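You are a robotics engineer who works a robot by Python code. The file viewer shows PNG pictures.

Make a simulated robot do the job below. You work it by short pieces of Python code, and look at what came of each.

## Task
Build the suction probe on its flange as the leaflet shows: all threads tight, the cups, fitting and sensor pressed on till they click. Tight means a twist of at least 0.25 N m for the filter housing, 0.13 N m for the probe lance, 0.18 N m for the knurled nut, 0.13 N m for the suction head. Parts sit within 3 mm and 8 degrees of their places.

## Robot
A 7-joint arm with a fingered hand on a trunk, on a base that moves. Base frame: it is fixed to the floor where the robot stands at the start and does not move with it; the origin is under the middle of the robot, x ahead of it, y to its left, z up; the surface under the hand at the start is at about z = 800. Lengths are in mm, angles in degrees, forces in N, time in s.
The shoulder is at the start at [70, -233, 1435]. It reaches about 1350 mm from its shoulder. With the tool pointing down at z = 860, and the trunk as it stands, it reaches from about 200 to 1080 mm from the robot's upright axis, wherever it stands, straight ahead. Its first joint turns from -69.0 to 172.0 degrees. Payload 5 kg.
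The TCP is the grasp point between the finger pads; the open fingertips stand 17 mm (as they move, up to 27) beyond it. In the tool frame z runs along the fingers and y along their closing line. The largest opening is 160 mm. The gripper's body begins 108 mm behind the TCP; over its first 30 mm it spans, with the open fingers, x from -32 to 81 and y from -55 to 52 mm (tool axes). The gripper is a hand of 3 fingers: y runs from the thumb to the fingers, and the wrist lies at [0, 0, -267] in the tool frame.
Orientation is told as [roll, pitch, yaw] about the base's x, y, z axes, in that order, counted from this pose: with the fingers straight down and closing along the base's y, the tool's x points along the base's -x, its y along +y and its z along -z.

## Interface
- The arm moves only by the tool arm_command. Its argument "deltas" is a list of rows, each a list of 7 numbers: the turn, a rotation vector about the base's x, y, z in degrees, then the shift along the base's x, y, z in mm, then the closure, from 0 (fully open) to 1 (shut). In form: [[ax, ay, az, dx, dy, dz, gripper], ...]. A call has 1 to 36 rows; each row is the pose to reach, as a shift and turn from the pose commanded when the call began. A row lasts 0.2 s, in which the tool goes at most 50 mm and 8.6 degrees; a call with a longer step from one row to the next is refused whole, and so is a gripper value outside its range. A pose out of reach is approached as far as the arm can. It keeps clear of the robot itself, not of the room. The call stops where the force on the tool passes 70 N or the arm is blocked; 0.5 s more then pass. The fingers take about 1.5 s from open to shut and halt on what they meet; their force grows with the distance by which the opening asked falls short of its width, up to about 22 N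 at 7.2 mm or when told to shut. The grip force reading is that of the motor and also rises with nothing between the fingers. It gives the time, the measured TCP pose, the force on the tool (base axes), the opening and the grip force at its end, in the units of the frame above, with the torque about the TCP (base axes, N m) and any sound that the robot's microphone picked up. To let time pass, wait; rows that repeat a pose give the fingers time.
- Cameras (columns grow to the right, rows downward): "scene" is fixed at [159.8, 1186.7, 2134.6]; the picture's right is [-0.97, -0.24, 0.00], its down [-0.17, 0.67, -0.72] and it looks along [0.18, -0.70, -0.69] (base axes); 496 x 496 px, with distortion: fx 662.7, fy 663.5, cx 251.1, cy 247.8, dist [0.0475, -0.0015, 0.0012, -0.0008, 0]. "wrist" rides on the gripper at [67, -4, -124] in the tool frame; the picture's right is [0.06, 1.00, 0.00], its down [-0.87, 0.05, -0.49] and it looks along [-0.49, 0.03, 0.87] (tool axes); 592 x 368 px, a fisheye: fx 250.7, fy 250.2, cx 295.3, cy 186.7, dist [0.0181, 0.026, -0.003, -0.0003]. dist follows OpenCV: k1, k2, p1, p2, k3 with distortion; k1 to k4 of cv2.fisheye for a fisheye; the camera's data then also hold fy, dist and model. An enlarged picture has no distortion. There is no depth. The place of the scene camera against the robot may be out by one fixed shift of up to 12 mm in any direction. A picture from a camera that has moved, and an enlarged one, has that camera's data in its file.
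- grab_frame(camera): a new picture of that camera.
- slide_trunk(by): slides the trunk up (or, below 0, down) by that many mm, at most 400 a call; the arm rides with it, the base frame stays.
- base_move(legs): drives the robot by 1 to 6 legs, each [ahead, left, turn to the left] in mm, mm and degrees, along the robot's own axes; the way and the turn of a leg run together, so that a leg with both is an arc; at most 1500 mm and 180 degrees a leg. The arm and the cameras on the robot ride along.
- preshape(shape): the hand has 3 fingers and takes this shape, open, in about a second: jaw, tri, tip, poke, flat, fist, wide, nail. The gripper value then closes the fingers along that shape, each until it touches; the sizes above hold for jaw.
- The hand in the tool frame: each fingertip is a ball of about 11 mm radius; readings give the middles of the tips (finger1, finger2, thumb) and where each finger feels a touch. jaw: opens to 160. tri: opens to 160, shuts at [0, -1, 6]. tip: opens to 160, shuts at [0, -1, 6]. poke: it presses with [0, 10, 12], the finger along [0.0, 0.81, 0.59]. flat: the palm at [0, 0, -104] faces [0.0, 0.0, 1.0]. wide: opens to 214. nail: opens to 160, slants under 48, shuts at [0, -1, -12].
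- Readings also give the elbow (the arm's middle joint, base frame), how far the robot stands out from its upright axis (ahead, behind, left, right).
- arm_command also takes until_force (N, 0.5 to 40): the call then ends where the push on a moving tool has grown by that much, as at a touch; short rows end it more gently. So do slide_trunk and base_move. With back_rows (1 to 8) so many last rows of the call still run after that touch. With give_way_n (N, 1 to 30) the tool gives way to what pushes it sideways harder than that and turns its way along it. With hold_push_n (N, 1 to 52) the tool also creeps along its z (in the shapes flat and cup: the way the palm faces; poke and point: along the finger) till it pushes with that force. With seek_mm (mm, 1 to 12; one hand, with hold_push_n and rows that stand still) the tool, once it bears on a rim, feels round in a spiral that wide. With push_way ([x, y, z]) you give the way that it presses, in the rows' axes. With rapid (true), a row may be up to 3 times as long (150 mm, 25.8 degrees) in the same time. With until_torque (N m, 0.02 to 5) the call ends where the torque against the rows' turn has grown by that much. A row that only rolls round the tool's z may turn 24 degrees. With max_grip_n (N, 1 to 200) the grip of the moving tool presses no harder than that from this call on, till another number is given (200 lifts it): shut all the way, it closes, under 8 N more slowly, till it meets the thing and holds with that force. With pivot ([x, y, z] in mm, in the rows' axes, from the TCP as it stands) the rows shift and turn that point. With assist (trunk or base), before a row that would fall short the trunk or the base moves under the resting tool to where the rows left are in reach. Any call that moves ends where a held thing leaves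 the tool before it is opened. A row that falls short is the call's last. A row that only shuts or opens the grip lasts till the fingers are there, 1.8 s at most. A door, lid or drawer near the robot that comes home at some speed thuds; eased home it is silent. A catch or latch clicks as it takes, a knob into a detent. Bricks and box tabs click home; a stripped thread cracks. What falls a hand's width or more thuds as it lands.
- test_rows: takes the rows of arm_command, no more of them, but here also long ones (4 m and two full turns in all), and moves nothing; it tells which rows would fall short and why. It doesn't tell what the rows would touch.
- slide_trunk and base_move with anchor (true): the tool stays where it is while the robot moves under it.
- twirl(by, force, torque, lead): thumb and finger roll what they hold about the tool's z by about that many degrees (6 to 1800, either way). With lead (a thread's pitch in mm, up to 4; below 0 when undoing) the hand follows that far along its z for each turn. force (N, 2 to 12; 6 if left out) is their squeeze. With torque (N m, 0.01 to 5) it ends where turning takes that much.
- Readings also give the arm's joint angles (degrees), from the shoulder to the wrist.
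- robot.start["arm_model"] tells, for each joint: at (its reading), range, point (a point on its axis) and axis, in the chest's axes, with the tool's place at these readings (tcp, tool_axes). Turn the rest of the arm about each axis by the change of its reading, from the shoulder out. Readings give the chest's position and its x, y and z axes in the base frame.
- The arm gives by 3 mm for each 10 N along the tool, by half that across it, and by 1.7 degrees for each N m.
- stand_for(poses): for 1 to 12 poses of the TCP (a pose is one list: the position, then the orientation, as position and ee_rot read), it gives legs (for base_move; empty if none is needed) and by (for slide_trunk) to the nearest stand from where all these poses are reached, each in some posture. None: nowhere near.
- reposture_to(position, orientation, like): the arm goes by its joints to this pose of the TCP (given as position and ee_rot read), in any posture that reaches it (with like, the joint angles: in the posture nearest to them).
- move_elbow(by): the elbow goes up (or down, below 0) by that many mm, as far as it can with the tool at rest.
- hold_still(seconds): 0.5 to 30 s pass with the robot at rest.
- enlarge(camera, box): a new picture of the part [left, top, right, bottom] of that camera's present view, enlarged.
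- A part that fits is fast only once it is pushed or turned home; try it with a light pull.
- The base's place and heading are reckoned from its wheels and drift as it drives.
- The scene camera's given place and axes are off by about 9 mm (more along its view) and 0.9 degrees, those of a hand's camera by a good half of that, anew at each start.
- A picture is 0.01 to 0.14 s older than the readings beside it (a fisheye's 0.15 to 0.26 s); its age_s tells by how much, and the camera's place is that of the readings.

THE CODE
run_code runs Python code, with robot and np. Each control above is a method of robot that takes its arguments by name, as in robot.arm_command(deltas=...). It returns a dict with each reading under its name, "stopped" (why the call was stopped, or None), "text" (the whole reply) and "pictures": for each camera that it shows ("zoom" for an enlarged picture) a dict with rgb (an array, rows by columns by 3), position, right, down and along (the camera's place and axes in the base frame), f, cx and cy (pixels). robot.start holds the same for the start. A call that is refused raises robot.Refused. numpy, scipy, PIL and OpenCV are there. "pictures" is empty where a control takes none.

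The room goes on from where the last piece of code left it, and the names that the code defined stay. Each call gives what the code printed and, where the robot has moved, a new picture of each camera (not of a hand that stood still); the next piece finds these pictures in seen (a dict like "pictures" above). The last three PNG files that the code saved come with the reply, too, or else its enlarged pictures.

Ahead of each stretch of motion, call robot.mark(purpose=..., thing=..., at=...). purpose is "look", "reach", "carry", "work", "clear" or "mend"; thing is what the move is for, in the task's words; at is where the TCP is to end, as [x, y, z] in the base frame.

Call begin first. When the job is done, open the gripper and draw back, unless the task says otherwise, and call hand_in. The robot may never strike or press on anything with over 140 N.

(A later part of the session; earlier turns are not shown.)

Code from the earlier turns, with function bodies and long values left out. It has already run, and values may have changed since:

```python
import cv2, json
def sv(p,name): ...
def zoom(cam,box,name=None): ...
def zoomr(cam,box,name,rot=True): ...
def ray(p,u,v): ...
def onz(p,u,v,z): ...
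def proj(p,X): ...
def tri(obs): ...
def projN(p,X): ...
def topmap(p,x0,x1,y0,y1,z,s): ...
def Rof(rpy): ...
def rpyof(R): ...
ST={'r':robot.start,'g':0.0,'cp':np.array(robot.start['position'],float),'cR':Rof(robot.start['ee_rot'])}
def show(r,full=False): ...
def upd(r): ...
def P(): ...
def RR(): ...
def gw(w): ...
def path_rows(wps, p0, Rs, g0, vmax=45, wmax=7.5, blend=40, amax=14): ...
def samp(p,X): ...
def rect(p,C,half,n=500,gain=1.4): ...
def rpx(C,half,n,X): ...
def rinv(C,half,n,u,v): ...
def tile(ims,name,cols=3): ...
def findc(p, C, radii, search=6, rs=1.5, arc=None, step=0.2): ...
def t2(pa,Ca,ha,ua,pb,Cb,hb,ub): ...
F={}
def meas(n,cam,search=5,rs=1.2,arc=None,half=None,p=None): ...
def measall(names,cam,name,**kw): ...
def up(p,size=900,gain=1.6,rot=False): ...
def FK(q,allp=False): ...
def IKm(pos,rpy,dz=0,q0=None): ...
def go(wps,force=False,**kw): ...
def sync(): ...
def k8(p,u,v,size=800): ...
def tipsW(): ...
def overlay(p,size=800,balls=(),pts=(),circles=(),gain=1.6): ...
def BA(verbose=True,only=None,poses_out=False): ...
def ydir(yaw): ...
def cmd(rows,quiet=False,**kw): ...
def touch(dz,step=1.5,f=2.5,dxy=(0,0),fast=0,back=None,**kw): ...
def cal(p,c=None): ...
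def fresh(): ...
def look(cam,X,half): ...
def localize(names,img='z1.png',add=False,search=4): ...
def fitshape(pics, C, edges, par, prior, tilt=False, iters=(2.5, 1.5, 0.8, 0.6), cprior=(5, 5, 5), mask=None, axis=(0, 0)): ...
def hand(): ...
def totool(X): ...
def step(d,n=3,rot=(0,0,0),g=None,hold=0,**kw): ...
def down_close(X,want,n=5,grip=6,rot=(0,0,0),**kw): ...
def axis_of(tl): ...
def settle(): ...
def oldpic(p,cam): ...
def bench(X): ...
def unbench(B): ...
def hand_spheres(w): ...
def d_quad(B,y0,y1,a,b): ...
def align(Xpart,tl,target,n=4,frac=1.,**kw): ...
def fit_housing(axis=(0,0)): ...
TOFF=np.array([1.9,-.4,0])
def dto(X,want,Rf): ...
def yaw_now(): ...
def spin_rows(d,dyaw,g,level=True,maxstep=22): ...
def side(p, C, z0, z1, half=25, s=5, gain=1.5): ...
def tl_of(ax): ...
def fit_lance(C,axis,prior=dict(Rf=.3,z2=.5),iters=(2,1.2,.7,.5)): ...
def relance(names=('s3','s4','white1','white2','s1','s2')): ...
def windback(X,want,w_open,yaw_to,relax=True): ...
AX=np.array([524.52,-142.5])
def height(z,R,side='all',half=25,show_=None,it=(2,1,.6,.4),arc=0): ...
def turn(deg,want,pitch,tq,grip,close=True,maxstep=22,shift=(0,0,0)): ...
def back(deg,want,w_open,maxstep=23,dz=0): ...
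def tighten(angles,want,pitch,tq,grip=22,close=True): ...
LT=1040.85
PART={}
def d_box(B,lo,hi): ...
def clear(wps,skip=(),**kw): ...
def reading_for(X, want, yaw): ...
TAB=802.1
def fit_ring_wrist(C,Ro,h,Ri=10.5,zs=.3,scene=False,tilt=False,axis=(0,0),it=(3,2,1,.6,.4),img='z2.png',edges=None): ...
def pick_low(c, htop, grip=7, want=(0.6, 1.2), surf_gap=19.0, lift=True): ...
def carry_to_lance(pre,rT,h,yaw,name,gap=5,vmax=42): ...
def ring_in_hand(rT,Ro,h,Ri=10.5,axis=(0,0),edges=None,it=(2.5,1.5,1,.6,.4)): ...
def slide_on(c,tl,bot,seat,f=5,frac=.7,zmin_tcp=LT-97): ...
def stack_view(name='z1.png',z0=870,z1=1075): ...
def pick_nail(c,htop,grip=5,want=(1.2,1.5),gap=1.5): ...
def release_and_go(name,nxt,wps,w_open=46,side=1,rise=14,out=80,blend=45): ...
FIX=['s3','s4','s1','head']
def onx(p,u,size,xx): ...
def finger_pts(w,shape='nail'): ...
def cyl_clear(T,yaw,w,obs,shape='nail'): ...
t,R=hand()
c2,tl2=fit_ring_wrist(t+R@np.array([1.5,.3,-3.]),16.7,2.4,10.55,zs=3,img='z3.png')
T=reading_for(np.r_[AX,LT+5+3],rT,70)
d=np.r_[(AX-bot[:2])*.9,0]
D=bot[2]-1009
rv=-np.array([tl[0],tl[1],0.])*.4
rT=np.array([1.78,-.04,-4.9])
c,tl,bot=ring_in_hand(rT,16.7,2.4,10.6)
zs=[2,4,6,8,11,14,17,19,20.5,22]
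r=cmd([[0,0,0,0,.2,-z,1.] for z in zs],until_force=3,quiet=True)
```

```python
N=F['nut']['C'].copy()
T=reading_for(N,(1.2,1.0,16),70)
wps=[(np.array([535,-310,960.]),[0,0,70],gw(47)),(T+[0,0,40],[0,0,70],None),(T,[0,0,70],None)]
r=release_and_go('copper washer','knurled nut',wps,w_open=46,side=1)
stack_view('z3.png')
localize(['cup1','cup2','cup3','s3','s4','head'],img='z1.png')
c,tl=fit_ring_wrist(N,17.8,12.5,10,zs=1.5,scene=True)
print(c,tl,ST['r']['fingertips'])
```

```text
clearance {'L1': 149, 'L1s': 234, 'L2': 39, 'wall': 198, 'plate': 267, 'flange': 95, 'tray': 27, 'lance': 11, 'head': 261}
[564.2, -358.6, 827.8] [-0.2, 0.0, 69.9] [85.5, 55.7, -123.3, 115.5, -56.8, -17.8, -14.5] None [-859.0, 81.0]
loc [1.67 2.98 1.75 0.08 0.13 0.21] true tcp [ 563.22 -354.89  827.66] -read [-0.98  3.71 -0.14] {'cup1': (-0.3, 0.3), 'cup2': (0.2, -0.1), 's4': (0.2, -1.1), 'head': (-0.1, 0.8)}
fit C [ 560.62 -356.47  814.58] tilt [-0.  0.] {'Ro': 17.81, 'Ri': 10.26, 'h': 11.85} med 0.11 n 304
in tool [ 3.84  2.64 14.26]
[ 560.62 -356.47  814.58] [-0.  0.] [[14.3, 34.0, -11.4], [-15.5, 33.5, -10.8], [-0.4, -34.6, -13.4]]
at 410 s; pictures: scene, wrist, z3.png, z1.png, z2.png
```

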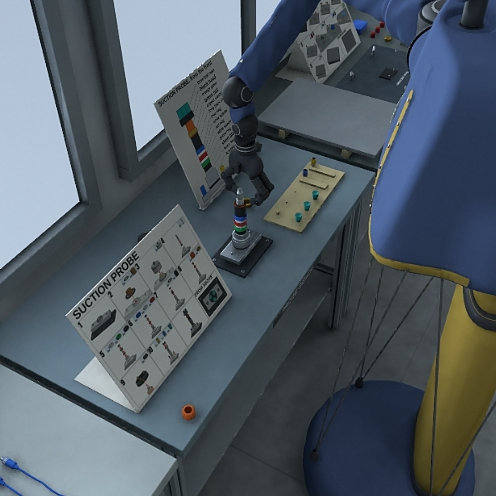

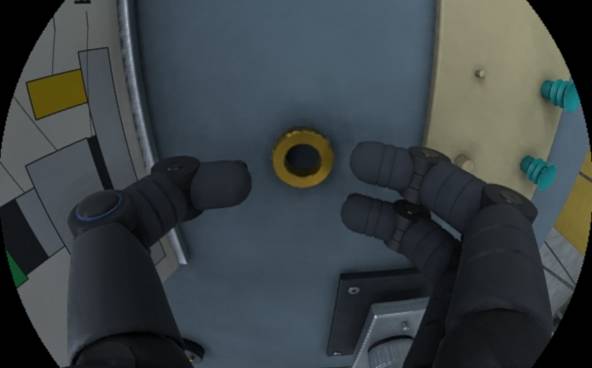

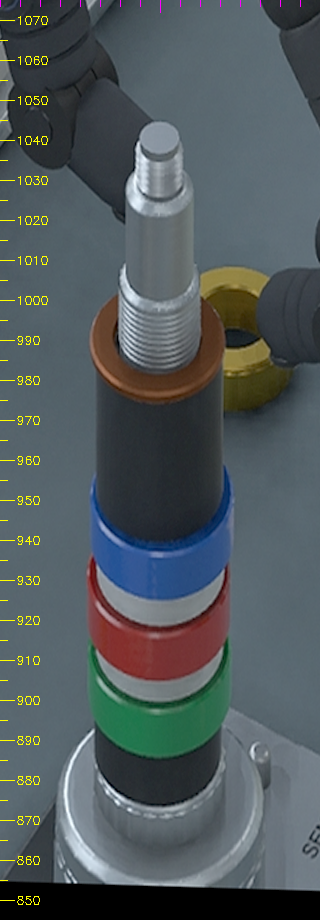

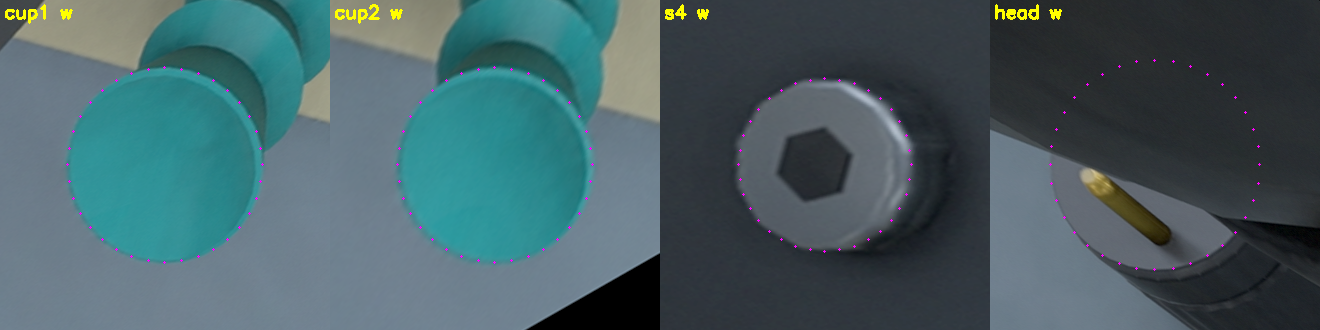

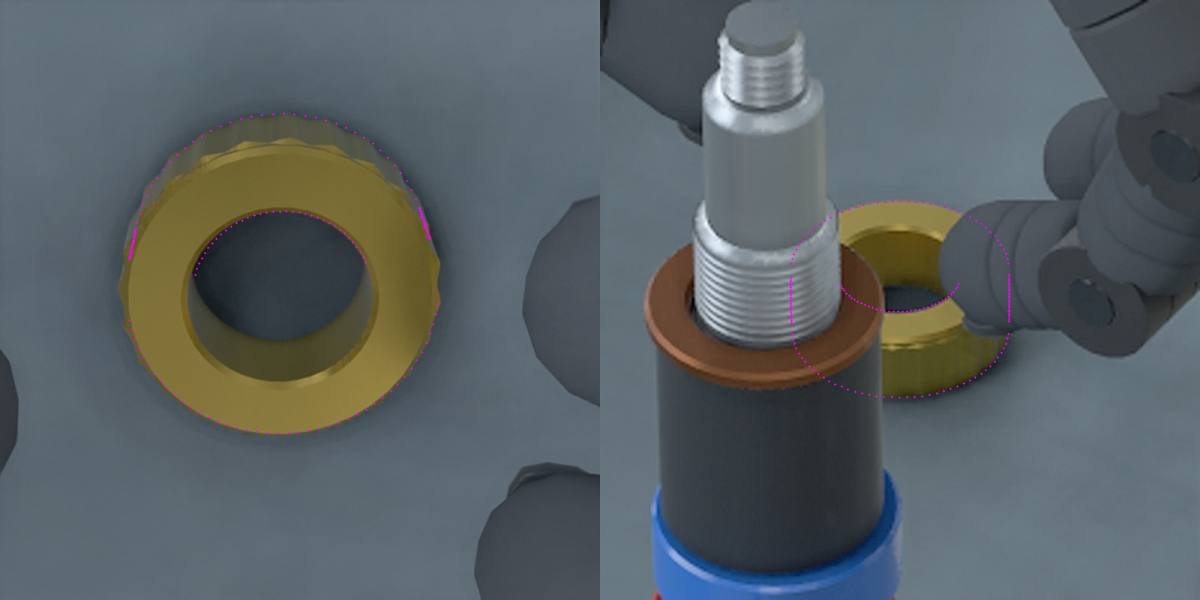

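```python
c,tl=fit_ring_wrist(c,17.8,12,10.2,zs=.3,img=None)
robot.mark(purpose='reach',thing='knurled nut',at=[float(x) for x in P()-[0,0,28]])
r=pick_nail(c,c[2]-TAB,grip=7,gap=-1.5,want=(1.2,0.8))
settle();print(ST['r']['grip_width'],ST['r']['grasp_force'],ST['r'].get('touch'),ST['r']['fingertips'])
t,R=hand();c2,tl2=fit_ring_wrist(t+R@np.array([1.5,.5,-15.]),17.8,12,10.2,zs=3,tilt=False);rT=totool(c2)
```

```text
fit C [ 560.65 -356.55  814.71] tilt [0. 0.] {'Ro': 17.82, 'Ri': 10.25, 'h': 11.88} med 0.11 n 162
in tool [ 3.9   2.58 14.13]
down 28.2 [560.0, -362.5, 800.4] [0.2, 0.6, -0.3] 47.6 [[15.2, 33.5, -12.5], [-15.5, 33.5, -10.8], [-0.4, -34.6, -13.4]] None stopped in row 13: the force on the tool changed by as much as was asked; the commanded pose now lies on the row's line, as far along as the tool got
closed [561.0, -360.4, 797.9] 24.8 7.1 [[14.5, 18.9, -11.9], [-14.8, 22.1, -11.5], [0.0, -28.0, -13.8]] [[10.2, 12.1, -5.9], [-11.0, 15.0, -10.8], [-0.7, -18.7, -13.3]] [-0.3, 0.0, 1.9]
24.4 7.1 [[11.0, 12.9, -6.0], [-10.6, 15.5, -10.4], [-0.2, -19.0, -12.4]] [[14.5, 18.9, -11.9], [-14.8, 22.1, -11.5], [0.0, -28.0, -13.8]]
fit C [ 562.38 -360.54  814.92] tilt [ 0. -0.] {'Ro': 17.79, 'Ri': 10.48, 'h': 11.97} med 0.08 n 140
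in tool [ -0.39  -0.66 -15.22]
at 416 s; pictures: scene, wrist, z2.png
```

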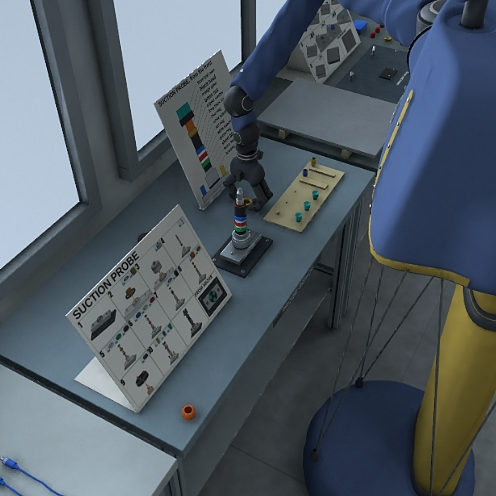

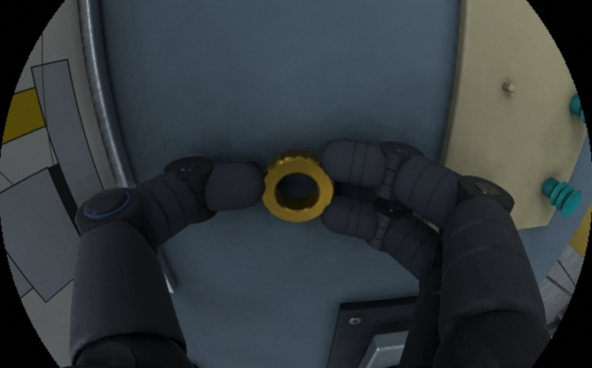

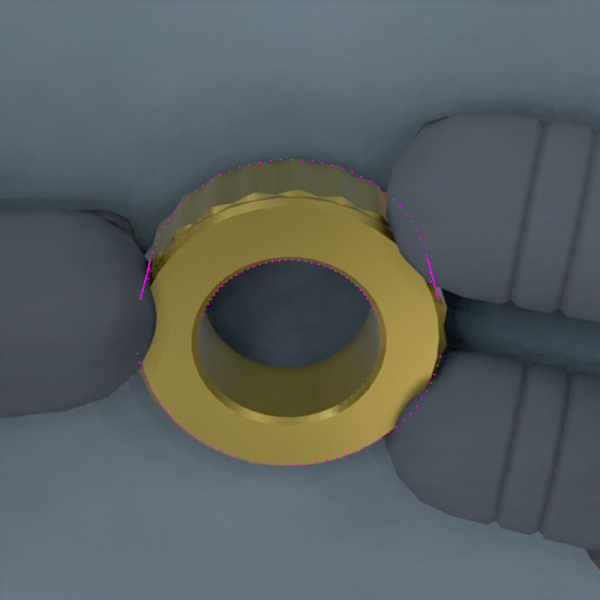

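```python
p=P();pre=[(p+[0,0,70],[0,0,70],None),(np.array([545,-280,1030.]),[0,0,70],None),(np.array([532,-195,1075.]),[0,0,70],None)]
carry_to_lance(pre,rT,12.7,70,'knurled nut',vmax=40)
c,tl,bot=ring_in_hand(rT,17.8,12,10.3)
```

```text
clearance {'L1': 151, 'L1s': 234, 'L2': 43, 'wall': 210, 'plate': 258, 'flange': 96, 'tray': 24, 'lance': 3, 'head': 279}
[524.5, -145.4, 1043.0] 24.1 7.0 [[10.3, 11.9, -6.5], [-10.0, 15.0, -11.8], [0.5, -18.0, -13.2]] None
loc [ 2.07  2.17  1.48 -0.05  0.06  0.06] true tcp [ 523.24 -141.75 1043.25] -read [-1.36  3.25 -0.15] {'s3': (0.1, 0.1), 's4': (-0.2, -0.3), 's1': (0.2, -0.3), 'head': (0.1, 0.7)}
fit C [ 525.25 -141.63 1058.05] tilt [ 0.69 -1.85] {'Ro': 17.8, 'Ri': 10.56, 'h': 11.82} med 0.06 n 278
in tool [ -0.7   -0.73 -14.81]
bottom [ 525.66 -141.48 1045.51] off axis [-1.14 -1.02]
at 420 s; pictures: scene, wrist, z2.png
```

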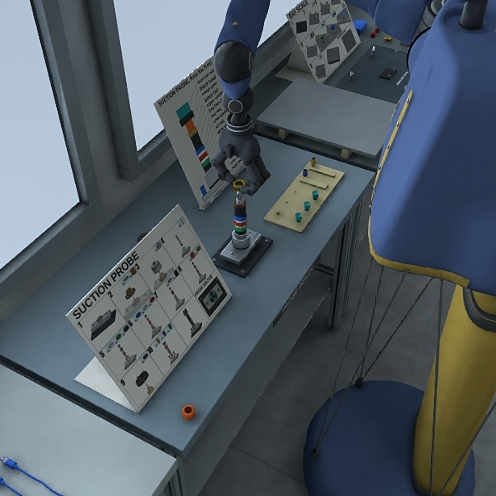

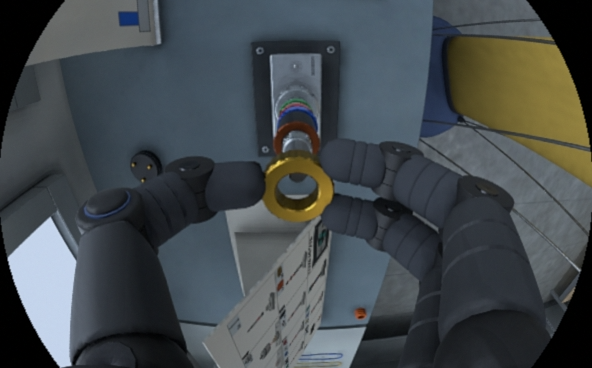

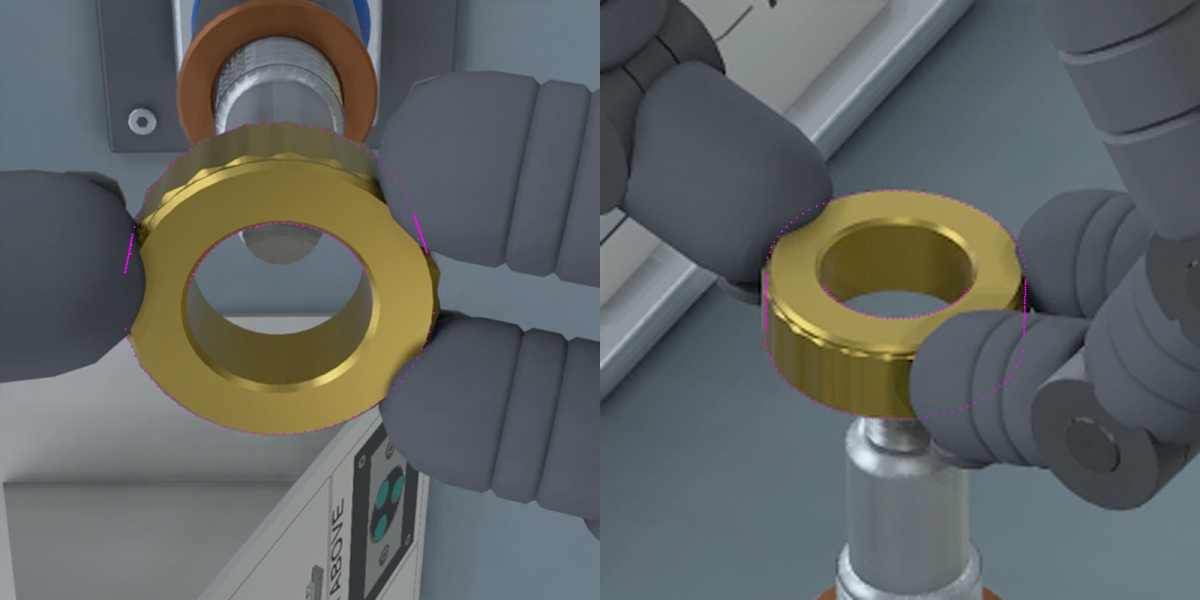

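```python
robot.mark(purpose='carry',thing='knurled nut',at=[525.,-146.,1000.])
r=slide_on(c,tl,bot,992.,frac=.6,f=3)
settle();stack_view()
rT=np.array([-.7,-.73,-14.8]);c,tl,bot=ring_in_hand(rT,17.8,12,10.5)
```

```text
rows 19 D 56.5 d [-1.18 -1.04  0.03]
[524.6, -146.1, 994.0] F [0.0, 2.0, 0.2] 23.7 [[9.0, 11.5, -5.3], [-10.8, 15.5, -9.8], [0.0, -18.7, -12.9]] stopped in row 15: the force on the tool changed by as much as was asked; the commanded pose now lies on the row's line, as far along as the tool got
loc [ 1.08  2.34  1.68 -0.05  0.03  0.05] true tcp [ 524.34 -142.94  993.71] -read [-0.26  3.16 -0.29] {'s3': (0.2, 0.1), 's4': (-0.1, -0.5), 'head': (-0.0, 0.3)}
fit C [ 524.86 -142.68 1009.85] tilt [-0.81 -1.45] {'Ro': 17.78, 'Ri': 10.57, 'h': 11.96} med 0.09 n 286
in tool [ -1.01  -0.63 -14.6 ]
bottom [ 525.18 -142.86  997.31] off axis [-0.66  0.36]
at 424 s; pictures: scene, wrist, z1.png, z2.png
```

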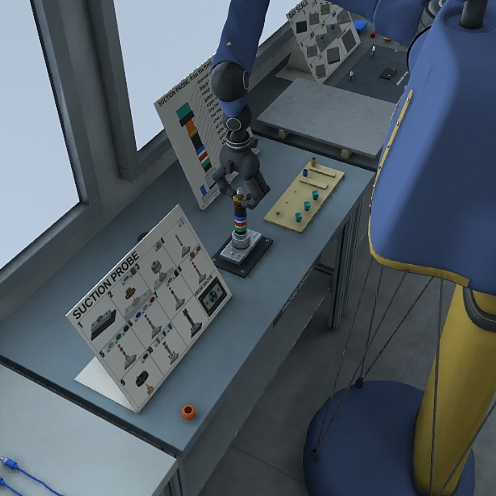

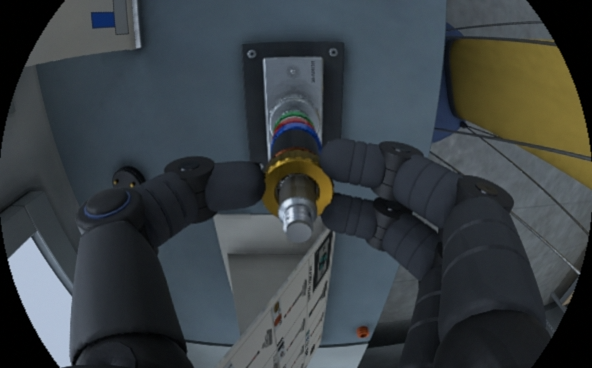

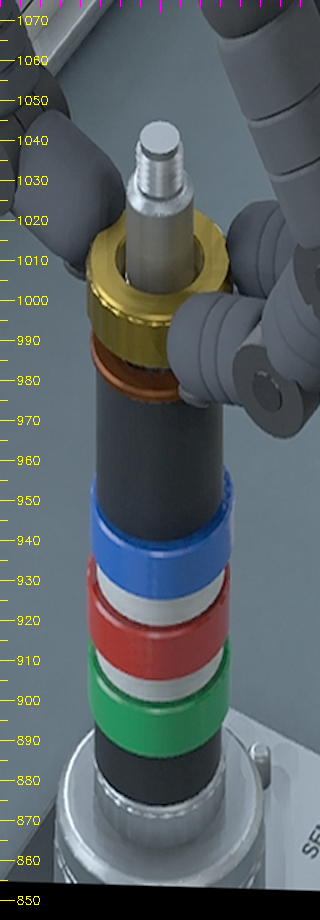

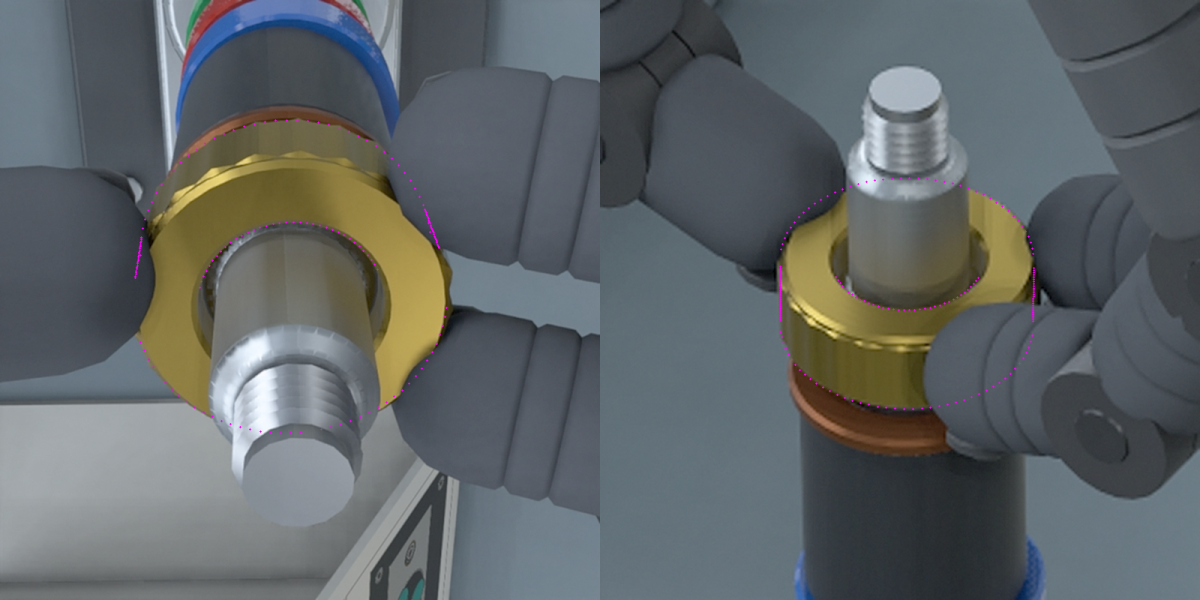

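```python
YAW=[yaw_now()];print(YAW)
robot.mark(purpose='work',thing='knurled nut',at=[float(x) for x in P()-[0,0,5]])
wantN=(-1.0,-.63)
piv=RR()@(np.array([wantN[0],wantN[1],0])-TOFF);piv[2]=0
ang=[3,8]+list(np.arange(16,137,8.0))+[141]
rows=[[0,0,0,-.3,.5,0,1.]]*2+[[0,0,-a,-.3,.5,-1.5*a/360,1.] for a in ang]
y0=yaw_now()
r=cmd(rows,pivot=[float(x) for x in piv],hold_push_n=3,max_grip_n=9,quiet=True);YAW[0]-=(y0-yaw_now())%360
print(r['text'],YAW)
settle();stack_view()
print(height(1009,17.3,'near'),height(997.5,17.8,'near',arc=50))
```

```text
[np.float64(69.9)]
time: 428.1
position: [525.1, -141.1, 994.0]
ee_rot: [1.2, 1.0, -71.0]
wrist_force: [2.8, 0.8, 0.8]
ft_torque: [0.03, -0.02, 0.05]
grip_width: 23.8
grasp_force: 9.3
shape: nail
fingertips: [[15.3, 19.9, -11.2], [-15.0, 23.3, -11.6], [0.5, -27.1, -12.5]]
touch: [[9.2, 13.0, -5.1], [-9.8, 16.1, -8.1], [-0.3, -17.1, -12.8]]
joint angles: [90.5, 38.6, -108.4, 131.8, -74.9, -12.8, 162.6]
elbow: [530.6, -557.4, 1463.4]
joints allow a turn about the tool's z of: [10.0, -330.0]
trunk travel left (down, up): [-862.0, 78.0]
robot x, y, heading: [-2.9, -5.0, -0.1]
stands out: [625.0, 280.0, 280.0, 651.0]
chest position: [5.9, -4.5, 1471.2]
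chest axes: [[1.0, 0.0001, -0.0045], [-0.0001, 1.0, 0.0037], [0.0045, -0.0037, 1.0]] [np.float64(-70.99999999999997)]
1009.82 997.28
at 429 s; pictures: scene, wrist, z1.png
```

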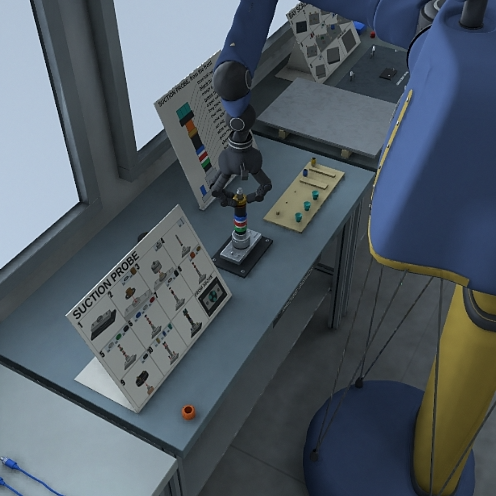

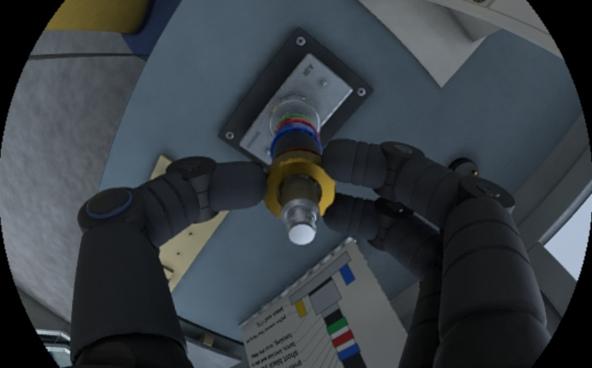

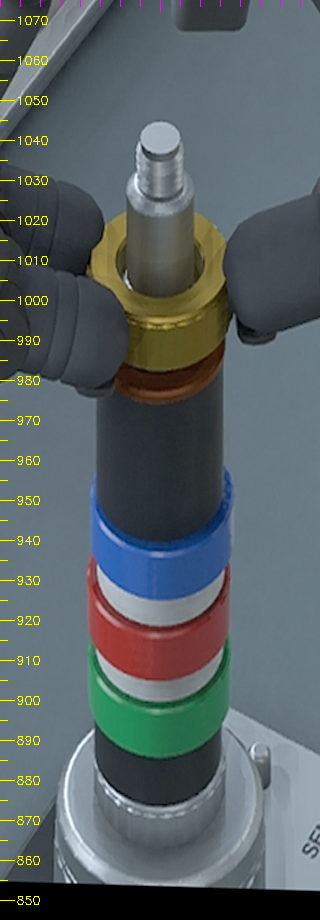

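```python
localize(FIX+['s2'],img=None)
wantN=(0.3,0.0,-14.3)
r=windback(np.r_[AX,1009.5],wantN,38,235,relax=True);print(r['position'],r['ee_rot'],r['joint angles'],r['stopped'],r['wrist_force'])
settle();localize(FIX+['s2'],img=None);print('nut in tool',totool(np.r_[AX,1009.5]))
print(height(1009,17.3,'near'),height(997.5,17.8,'near',arc=50));stack_view()
```

```text
loc [-0.9   0.41 -0.49 -0.   -0.04 -0.04] true tcp [ 524.22 -141.71  994.6 ] -read [-0.88 -0.51  0.6 ] {'s3': (0.3, 0.0), 's1': (-0.2, 0.3), 'head': (0.1, -0.5), 's2': (-0.0, -0.1)}
[526.5, -142.4, 992.3] [-0.4, -0.3, -124.8] [100.5, 33.7, -121.6, 131.0, -64.9, -9.3, -142.4] None [-0.5, -0.5, -0.8]
loc [-2.16  2.81  1.   -0.04 -0.01 -0.07] true tcp [ 523.36 -143.63  993.19] -read [-3.44 -1.43  0.59] {'s4': (-38.4, -23.8), 's1': (0.1, 0.1), 'head': (-0.1, -0.1), 's2': (0.2, 0.2)}
nut in tool [ -0.11   1.27 -15.45]
1008.56 997.32
at 434 s; pictures: scene, wrist, z1.png
```

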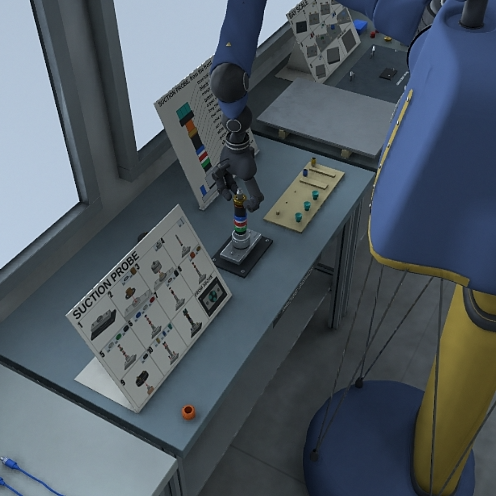

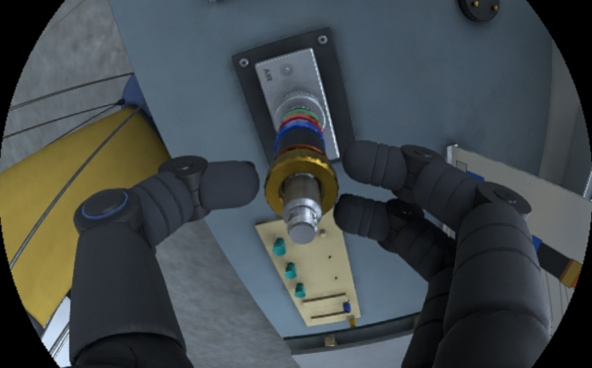

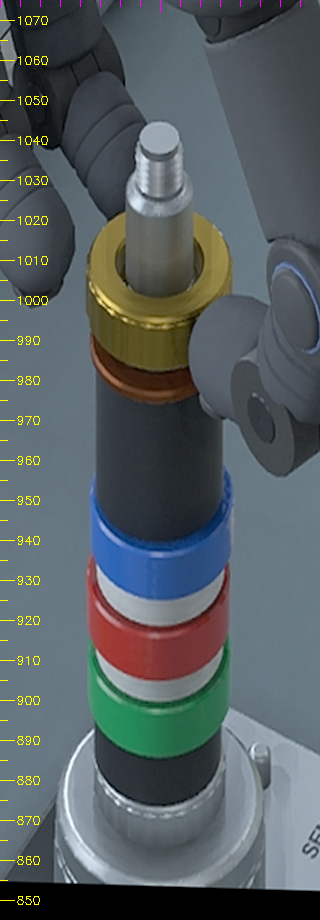

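```python
wantN=(-0.1,1.0)
r=turn(305,wantN,1.5,.14,10)
settle();stack_view();print(height(996.5,17.8,'near',arc=30),YAW)
```

```text
gripped [0.63, -0.71, 0.25] 26.7 6.8 [[8.8, 14.4, -11.8], [-9.9, 15.9, -11.0], [-0.6, -15.5, -15.1]]
  turned 306 F [-0.1, 3.8, -0.1] T [-0.02, 0.01, -0.01] None [95.0, 36.0, -114.9, 130.9, -70.9, -11.0, 162.8] []
996.23 [np.float64(-70.5)]
at 439 s; pictures: scene, wrist, z1.png
```

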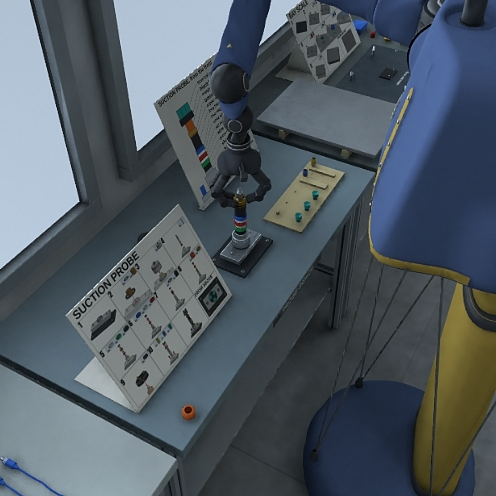

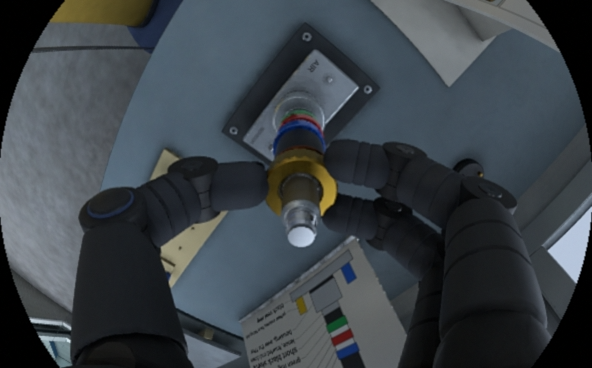

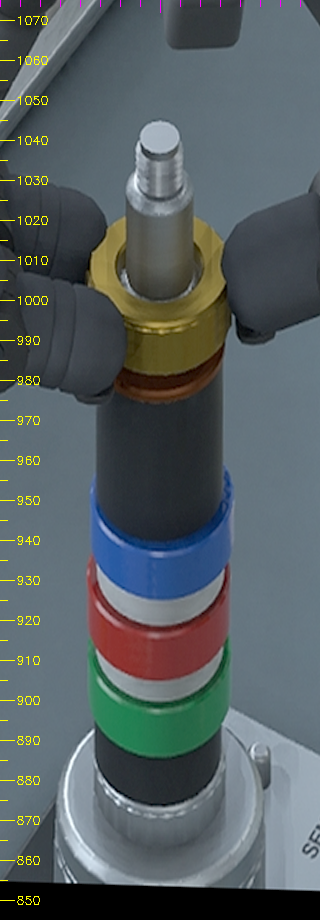

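```python
for i in range(4):
    back(305,wantN,38)
    r=turn(305,wantN,1.4,.14,10)
    fresh();print(i,r['position'],height(995-1.2*i,17.8,'near',arc=30),YAW)
    if r['stopped']: break
settle();stack_view()
```

```text
gripped [0.44, 0.03, 0.44] 26.6 6.9 [[7.6, 15.2, -11.7], [-10.3, 17.6, -12.1], [-1.0, -16.2, -12.8]]
  turned 305 F [-2.6, 3.6, 0.8] T [-0.05, -0.05, 0.01] None [95.9, 35.9, -115.0, 131.5, -70.9, -10.6, 163.0] []
0 [525.3, -142.8, 990.4] 995.01 [np.float64(-70.50000000000006)]
  gripped [0.81, -0.21, -0.24] 26.7 6.8 [[7.7, 15.4, -8.4], [-10.4, 16.6, -10.9], [-2.3, -16.6, -13.1]]
  turned 305 F [1.6, 3.1, 0.4] T [-0.04, 0.0, 0.02] None [95.1, 36.0, -114.8, 131.1, -71.1, -10.9, 162.9] []
1 [524.6, -142.6, 989.5] 993.61 [np.float64(-70.90000000000015)]
  gripped [0.62, -0.12, 0.08] 27.6 6.3 [[9.2, 13.5, -5.8], [-10.5, 15.6, -12.2], [-1.7, -17.2, -14.2]]
  turned 305 F [1.7, 0.1, 0.4] T [-0.05, -0.04, 0.05] None [95.6, 36.0, -114.7, 131.5, -71.2, -10.7, 163.0] []
2 [525.0, -142.1, 988.2] 992.4 [np.float64(-71.20000000000022)]
  gripped [0.11, -0.21, 0.09] 27.9 6.8 [[8.1, 16.1, -10.7], [-9.7, 16.6, -11.9], [-2.1, -16.5, -15.0]]
  turned 202 F [-2.5, -2.3, 1.0] T [0.04, -0.02, 0.01] stopped in row 11: the torque grew by the amount asked; the commanded pose is now the measured one [97.3, 35.9, -117.5, 131.5, -68.6, -11.0, 59.6] []
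3 [526.1, -147.5, 987.0] 990.69 [np.float64(31.39999999999975)]
at 479 s; pictures: scene, wrist, z1.png
```

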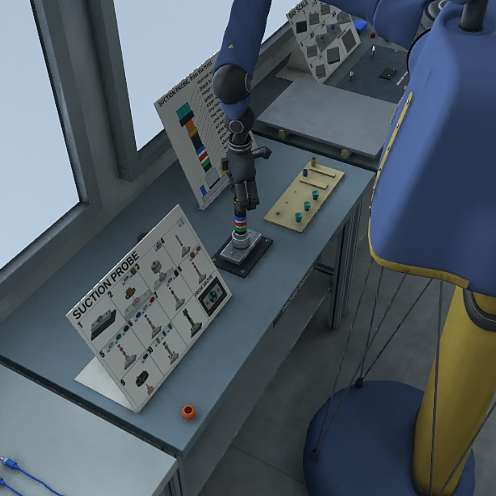

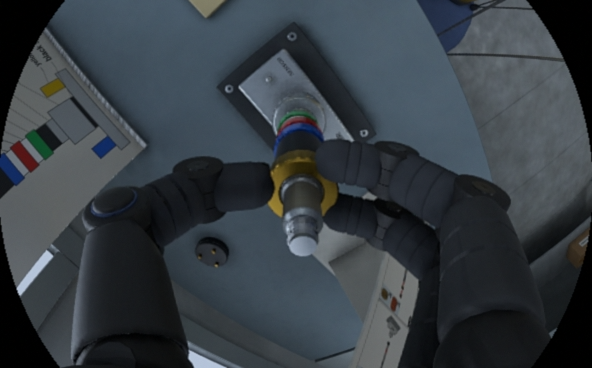

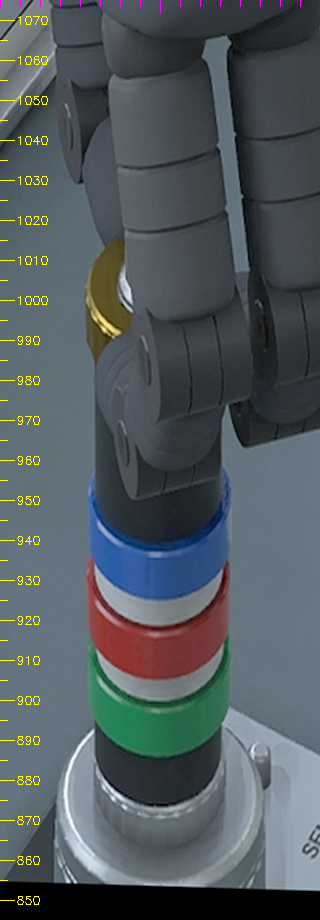

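```python
print(ST['r']['text'])
localize(FIX+['s2'],img=None);print(totool(np.r_[AX,1004.]))
tile([up(look('wrist',np.r_[AX,1000],40),700),up(look('scene',np.r_[AX,1000],40),700)],'z2.png')
```

```text
time: 478.5
position: [526.0, -147.4, 987.1]
ee_rot: [-0.2, -0.2, 32.7]
wrist_force: [-2.1, -1.9, 1.2]
mean force: [-2.21, -1.76, 1.05]
ft_torque: [0.04, -0.01, 0.0]
grip_width: 19.8
grasp_force: 9.8
shape: nail
fingertips: [[15.1, 16.1, -11.9], [-15.7, 22.2, -10.9], [0.2, -22.8, -13.0]]
touch: [[10.1, 12.1, -6.2], [-8.5, 17.8, -1.1], [-2.3, -16.2, -7.1]]
joint angles: [97.3, 35.9, -117.5, 131.5, -68.6, -11.0, 59.7]
elbow: [545.1, -533.4, 1512.7]
trunk travel left (down, up): [-857.0, 83.0]
robot x, y, heading: [-2.9, -5.0, -0.1]
stands out: [634.0, 280.0, 280.0, 635.0]
chest position: [4.7, -5.3, 1466.5]
chest axes: [[1.0, 0.0, -0.0039], [0.0, 1.0, 0.0038], [0.0039, -0.0038, 1.0]]
loc [1.25 0.25 1.1  0.01 0.04 0.03] true tcp [ 525.8  -145.86  986.26] -read [-0.2   1.54 -0.84] {'s3': (-0.1, 0.1), 's4': (-0.2, -0.3), 's1': (17.5, 24.7), 'head': (0.0, 0.5), 's2': (0.2, -0.2)}
[ -0.01   1.47 -16.22]
at 479 s; pictures: z2.png
```

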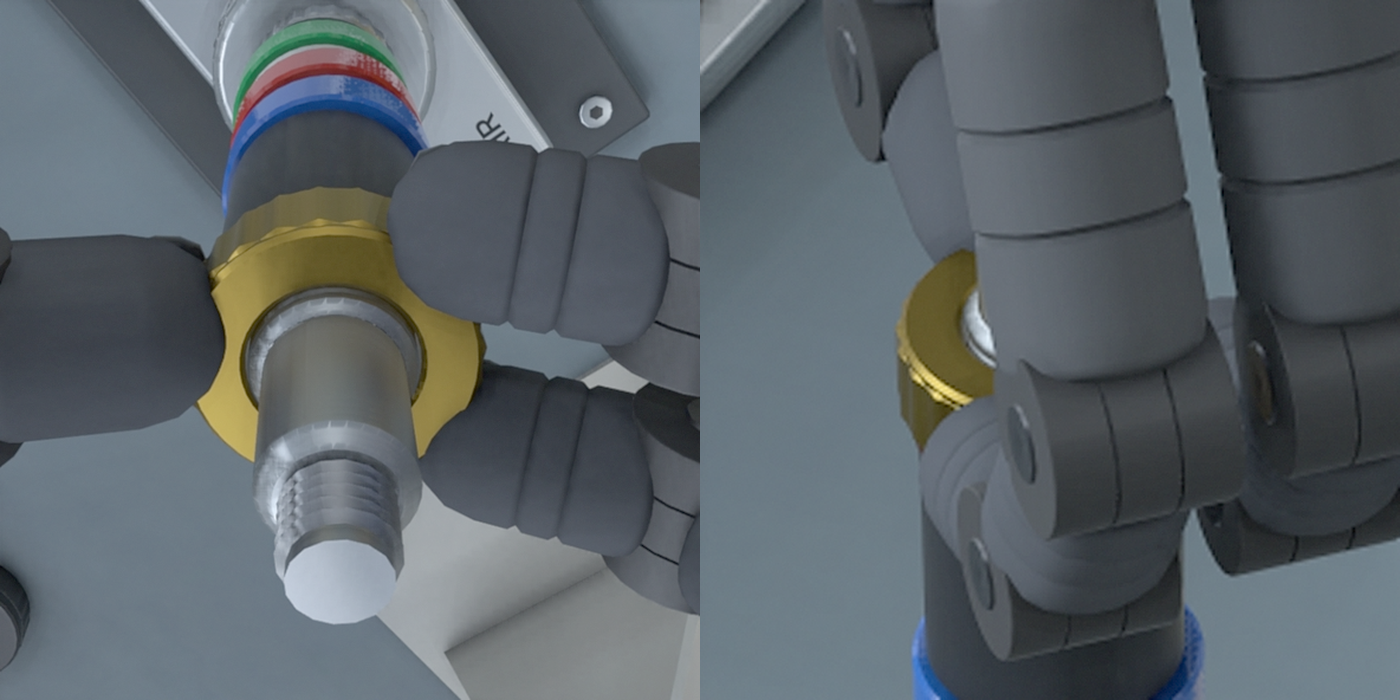

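```python
robot.mark(purpose='work',thing='knurled nut',at=[float(x) for x in P()+[0,0,18]])
r=upd(robot.preshape(shape='tip'));ST['g']=0.;sync();print(r['position'],r['grip_width'],r['stopped'])
fresh();localize(FIX+['s2'],img=None);stack_view()
print(height(991.7,17.8,'near',arc=40),height(1004,17.3,'far',arc=30),totool(np.r_[AX,1004.]))
```

```text
[526.8, -146.4, 986.4] 159.1 None
loc [ 2.11  0.73  0.1  -0.02  0.05  0.  ] true tcp [ 526.06 -144.18  986.69] -read [-0.74  2.22  0.29] {'s3': (-0.1, 0.1), 's4': (-0.2, -0.2), 's1': (15.8, 16.6), 'head': (-0.1, 0.3), 's2': (0.2, -0.2)}
991.12 1002.6 [  0.09   1.33 -16.97]
at 479 s; pictures: scene, wrist, z1.png
```

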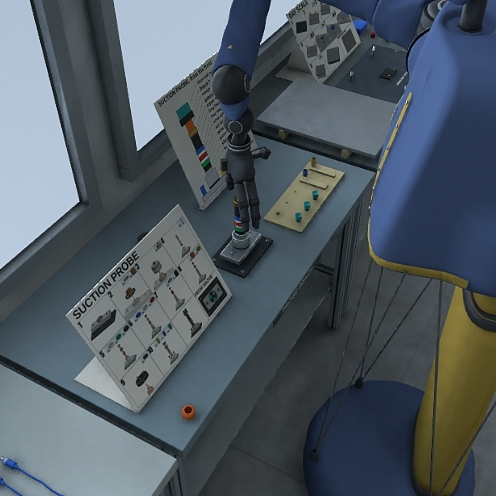

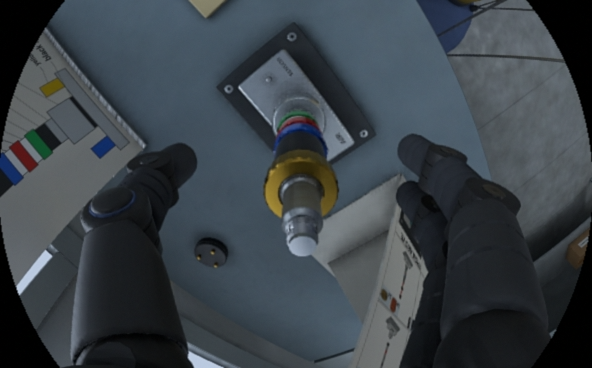

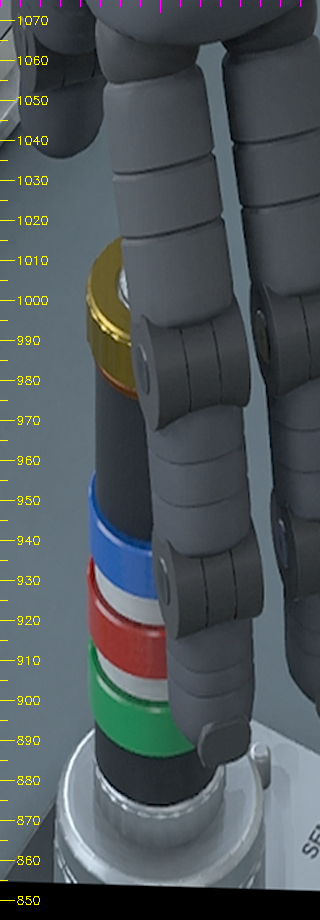

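```python
wantN=(0.8,1.5,1.0)
t,R=hand();d=np.r_[AX,1003.5]-(t+R@np.array(wantN));print(d)
rows=[[0,0,0,*(d*.5),gw(110)],[0,0,0,*d,gw(60)],[0,0,0,*d,gw(42)]]
r=cmd(rows,quiet=True)
r=cmd([[0,0,0,0,0,0,1.]]*4,max_grip_n=18,quiet=True);print(r['position'],r.get('mean force'),r['ft_torque'],r['grip_width'],r['grasp_force'],r.get('touch'))
r=tighten([2,5]+list(np.arange(8,90,3.)),wantN,1.5,.23,grip=18,close=False)
```

```text
[ 0.68  0.23 17.47]
[525.8, -146.8, 1004.0] [-0.33, 0.48, 0.07] [0.0, -0.01, -0.02] 26.7 12.6 [[9.0, 16.0, 6.8], [-9.7, 17.6, 5.4], [-1.5, -16.5, 3.8]]
  turned 7.8
time: 485.2
position: [526.0, -147.3, 1003.3]
ee_rot: [0.1, -0.2, 25.1]
wrist_force: [0.0, 0.8, 0.3]
ft_torque: [0.08, -0.01, 0.17]
grip_width: 26.3
grasp_force: 17.8
shape: tip
fingertips: [[15.5, 22.6, 6.2], [-15.6, 24.1, 5.3], [-0.7, -24.0, 4.2]]
touch: [[11.0, 14.5, 6.9], [-10.9, 17.2, 6.3], [0.0, -15.0, 4.3]]
joint angles: [99.0, 36.4, -116.7, 132.5, -69.3, -9.2, 67.8]
elbow: [539.7, -538.9, 1522.9]
joints allow a turn about the tool's z of: [100.0, -240.0]
trunk travel left (down, up): [-855.0, 85.0]
robot x, y, heading: [-2.9, -5.0, -0.1]
stands out: [630.0, 280.0, 280.0, 638.0]
chest position: [6.8, -5.7, 1465.1]
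chest axes: [[1.0, 0.0001, -0.0041], [-0.0001, 1.0, 0.0035], [0.0041, -0.0035, 1.0]]
stopped in row 4: the torque grew by the amount asked; the commanded pose is now the measured one
at 485 s; pictures: scene, wrist
```

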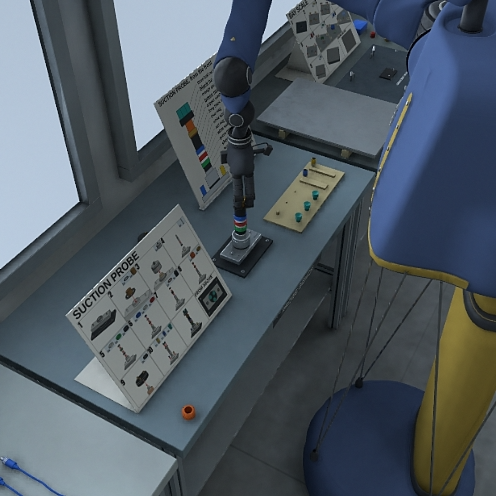

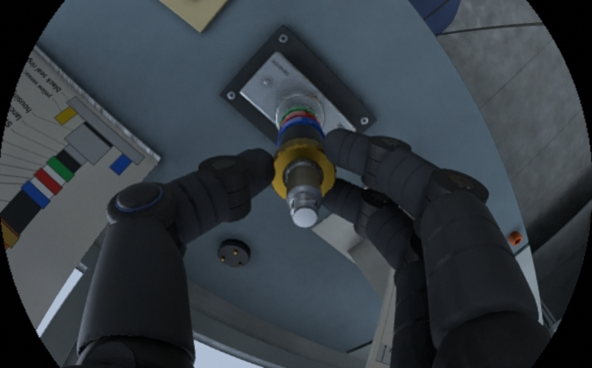

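```python
r=tighten(list(np.arange(.7,12,.7)),wantN,1.5,.07,grip=18,close=False)
ts=[]
for i in range(3):
    r=upd(robot.hold_still(seconds=.5));ts.append(r['ft_torque'])
print(ts)
```

```text
turned 1.2
time: 486.4
position: [525.8, -147.4, 1003.3]
ee_rot: [0.0, -0.1, 23.9]
wrist_force: [-0.3, 0.2, 1.3]
ft_torque: [0.01, -0.01, 0.23]
grip_width: 25.9
grasp_force: 18.5
shape: tip
fingertips: [[15.6, 20.9, 6.3], [-15.6, 24.1, 5.3], [-0.7, -24.0, 4.2]]
touch: [[10.2, 14.8, 5.8], [-10.9, 17.3, 5.6], [-0.4, -15.3, 3.3]]
joint angles: [98.9, 36.3, -116.5, 132.5, -69.5, -9.1, 69.0]
elbow: [540.9, -538.4, 1521.8]
joints allow a turn about the tool's z of: [100.0, -240.0]
trunk travel left (down, up): [-855.0, 85.0]
robot x, y, heading: [-2.9, -5.0, -0.1]
stands out: [630.0, 280.0, 280.0, 638.0]
chest position: [6.9, -5.7, 1465.0]
chest axes: [[1.0, 0.0, -0.0041], [0.0, 1.0, 0.0035], [0.0041, -0.0035, 1.0]]
stopped in row 4: the torque grew by the amount asked; the commanded pose is now the measured one
[[0.02, 0.01, 0.16], [0.03, 0.02, 0.2], [0.0, -0.02, 0.2]]
at 488 s; pictures: scene, wrist
```

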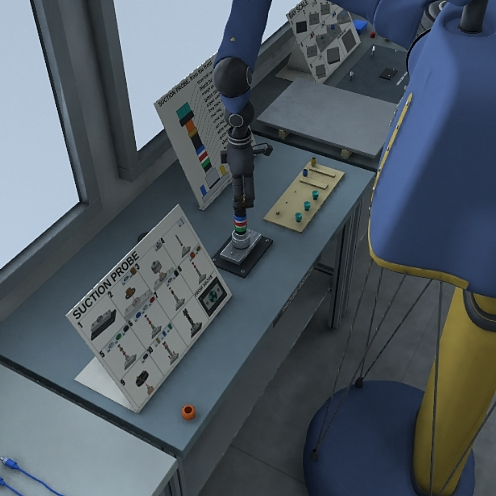

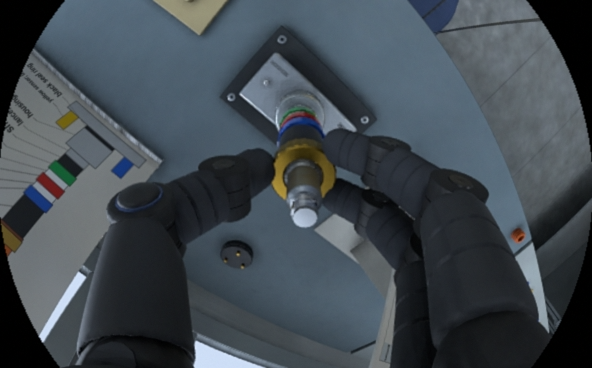

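```python
r=tighten([1,2,3,3.5,3.5],wantN,1.5,.14,grip=18,close=False)
ts=[]
for i in range(3):
    r=upd(robot.hold_still(seconds=.5));ts.append(r['ft_torque'])
print(ts)
```

```text
turned 3.3
time: 489.8
position: [525.6, -147.5, 1003.3]
ee_rot: [-0.1, -0.1, 20.5]
wrist_force: [-2.3, 2.4, 1.2]
ft_torque: [0.05, 0.0, 0.32]
grip_width: 25.9
grasp_force: 18.1
shape: tip
fingertips: [[15.6, 20.9, 6.3], [-15.4, 23.8, 7.0], [-0.7, -24.0, 4.2]]
touch: [[10.7, 15.3, 5.6], [-12.6, 16.8, 6.3], [-0.2, -15.1, 3.6]]
joint angles: [98.7, 36.4, -116.3, 132.5, -69.6, -9.1, 72.2]
elbow: [538.1, -539.8, 1518.6]
joints allow a turn about the tool's z of: [100.0, -240.0]
trunk travel left (down, up): [-855.0, 85.0]
robot x, y, heading: [-2.9, -5.0, -0.1]
stands out: [629.0, 280.0, 280.0, 639.0]
chest position: [5.5, -4.4, 1463.8]
chest axes: [[1.0, 0.0001, -0.0038], [0.0, 1.0, 0.0036], [0.0038, -0.0036, 1.0]]
[[0.06, 0.02, 0.3], [0.07, 0.03, 0.3], [0.01, 0.0, 0.29]]
at 491 s; pictures: scene, wrist
```

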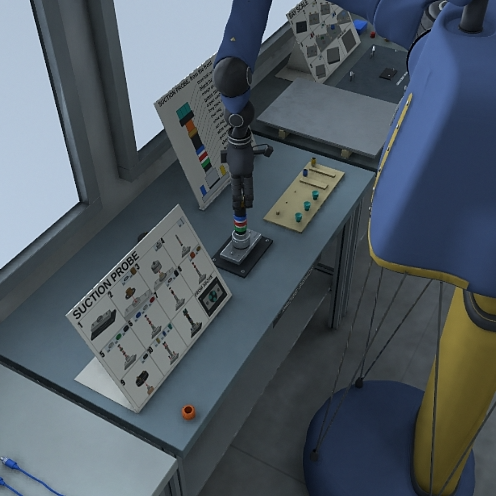

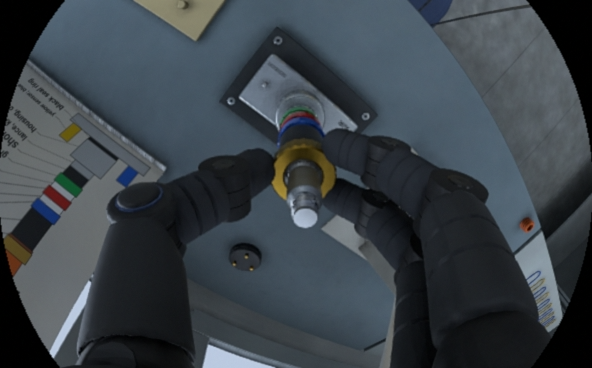

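```python
print(PART['gaiter'],bench(np.array([509,403,824.])))
g1=look('scene',np.array([509,403,813.]),32)
localize(FIX+['s2'],img=None)
g2=look('wrist',np.array([509,403,813.]),40)
tile([up(g1,600),up(g2,600)],'z1.png')
l1=robot.enlarge(camera='scene',box=[120,235,235,350])['pictures']['zoom']['rgb']
l2=robot.enlarge(camera='scene',box=[155,70,255,170])['pictures']['zoom']['rgb']
from PIL import Image
Image.fromarray(np.hstack([cv2.resize(np.asarray(x),(800,800),interpolation=cv2.INTER_CUBIC) for x in (l1,l2)])).save('z2.png')
```

```text
{'C': array([509.17, 403.4 , 825.  ]), 'Ro': 14.84, 'Ri': 9.01, 'h': 19.39} [381.88 525.03 824.  ]
loc [ 1.86 -0.44  0.46 -0.04  0.    0.05] true tcp [ 524.53 -145.95 1002.72] -read [-1.17  1.45 -0.58] {'s3': (-0.2, -0.0), 's4': (-0.0, -0.6), 's1': (10.0, 4.6), 'head': (-0.5, 0.4), 's2': (0.2, -0.2)}
at 491 s; pictures: z1.png, z2.png
```

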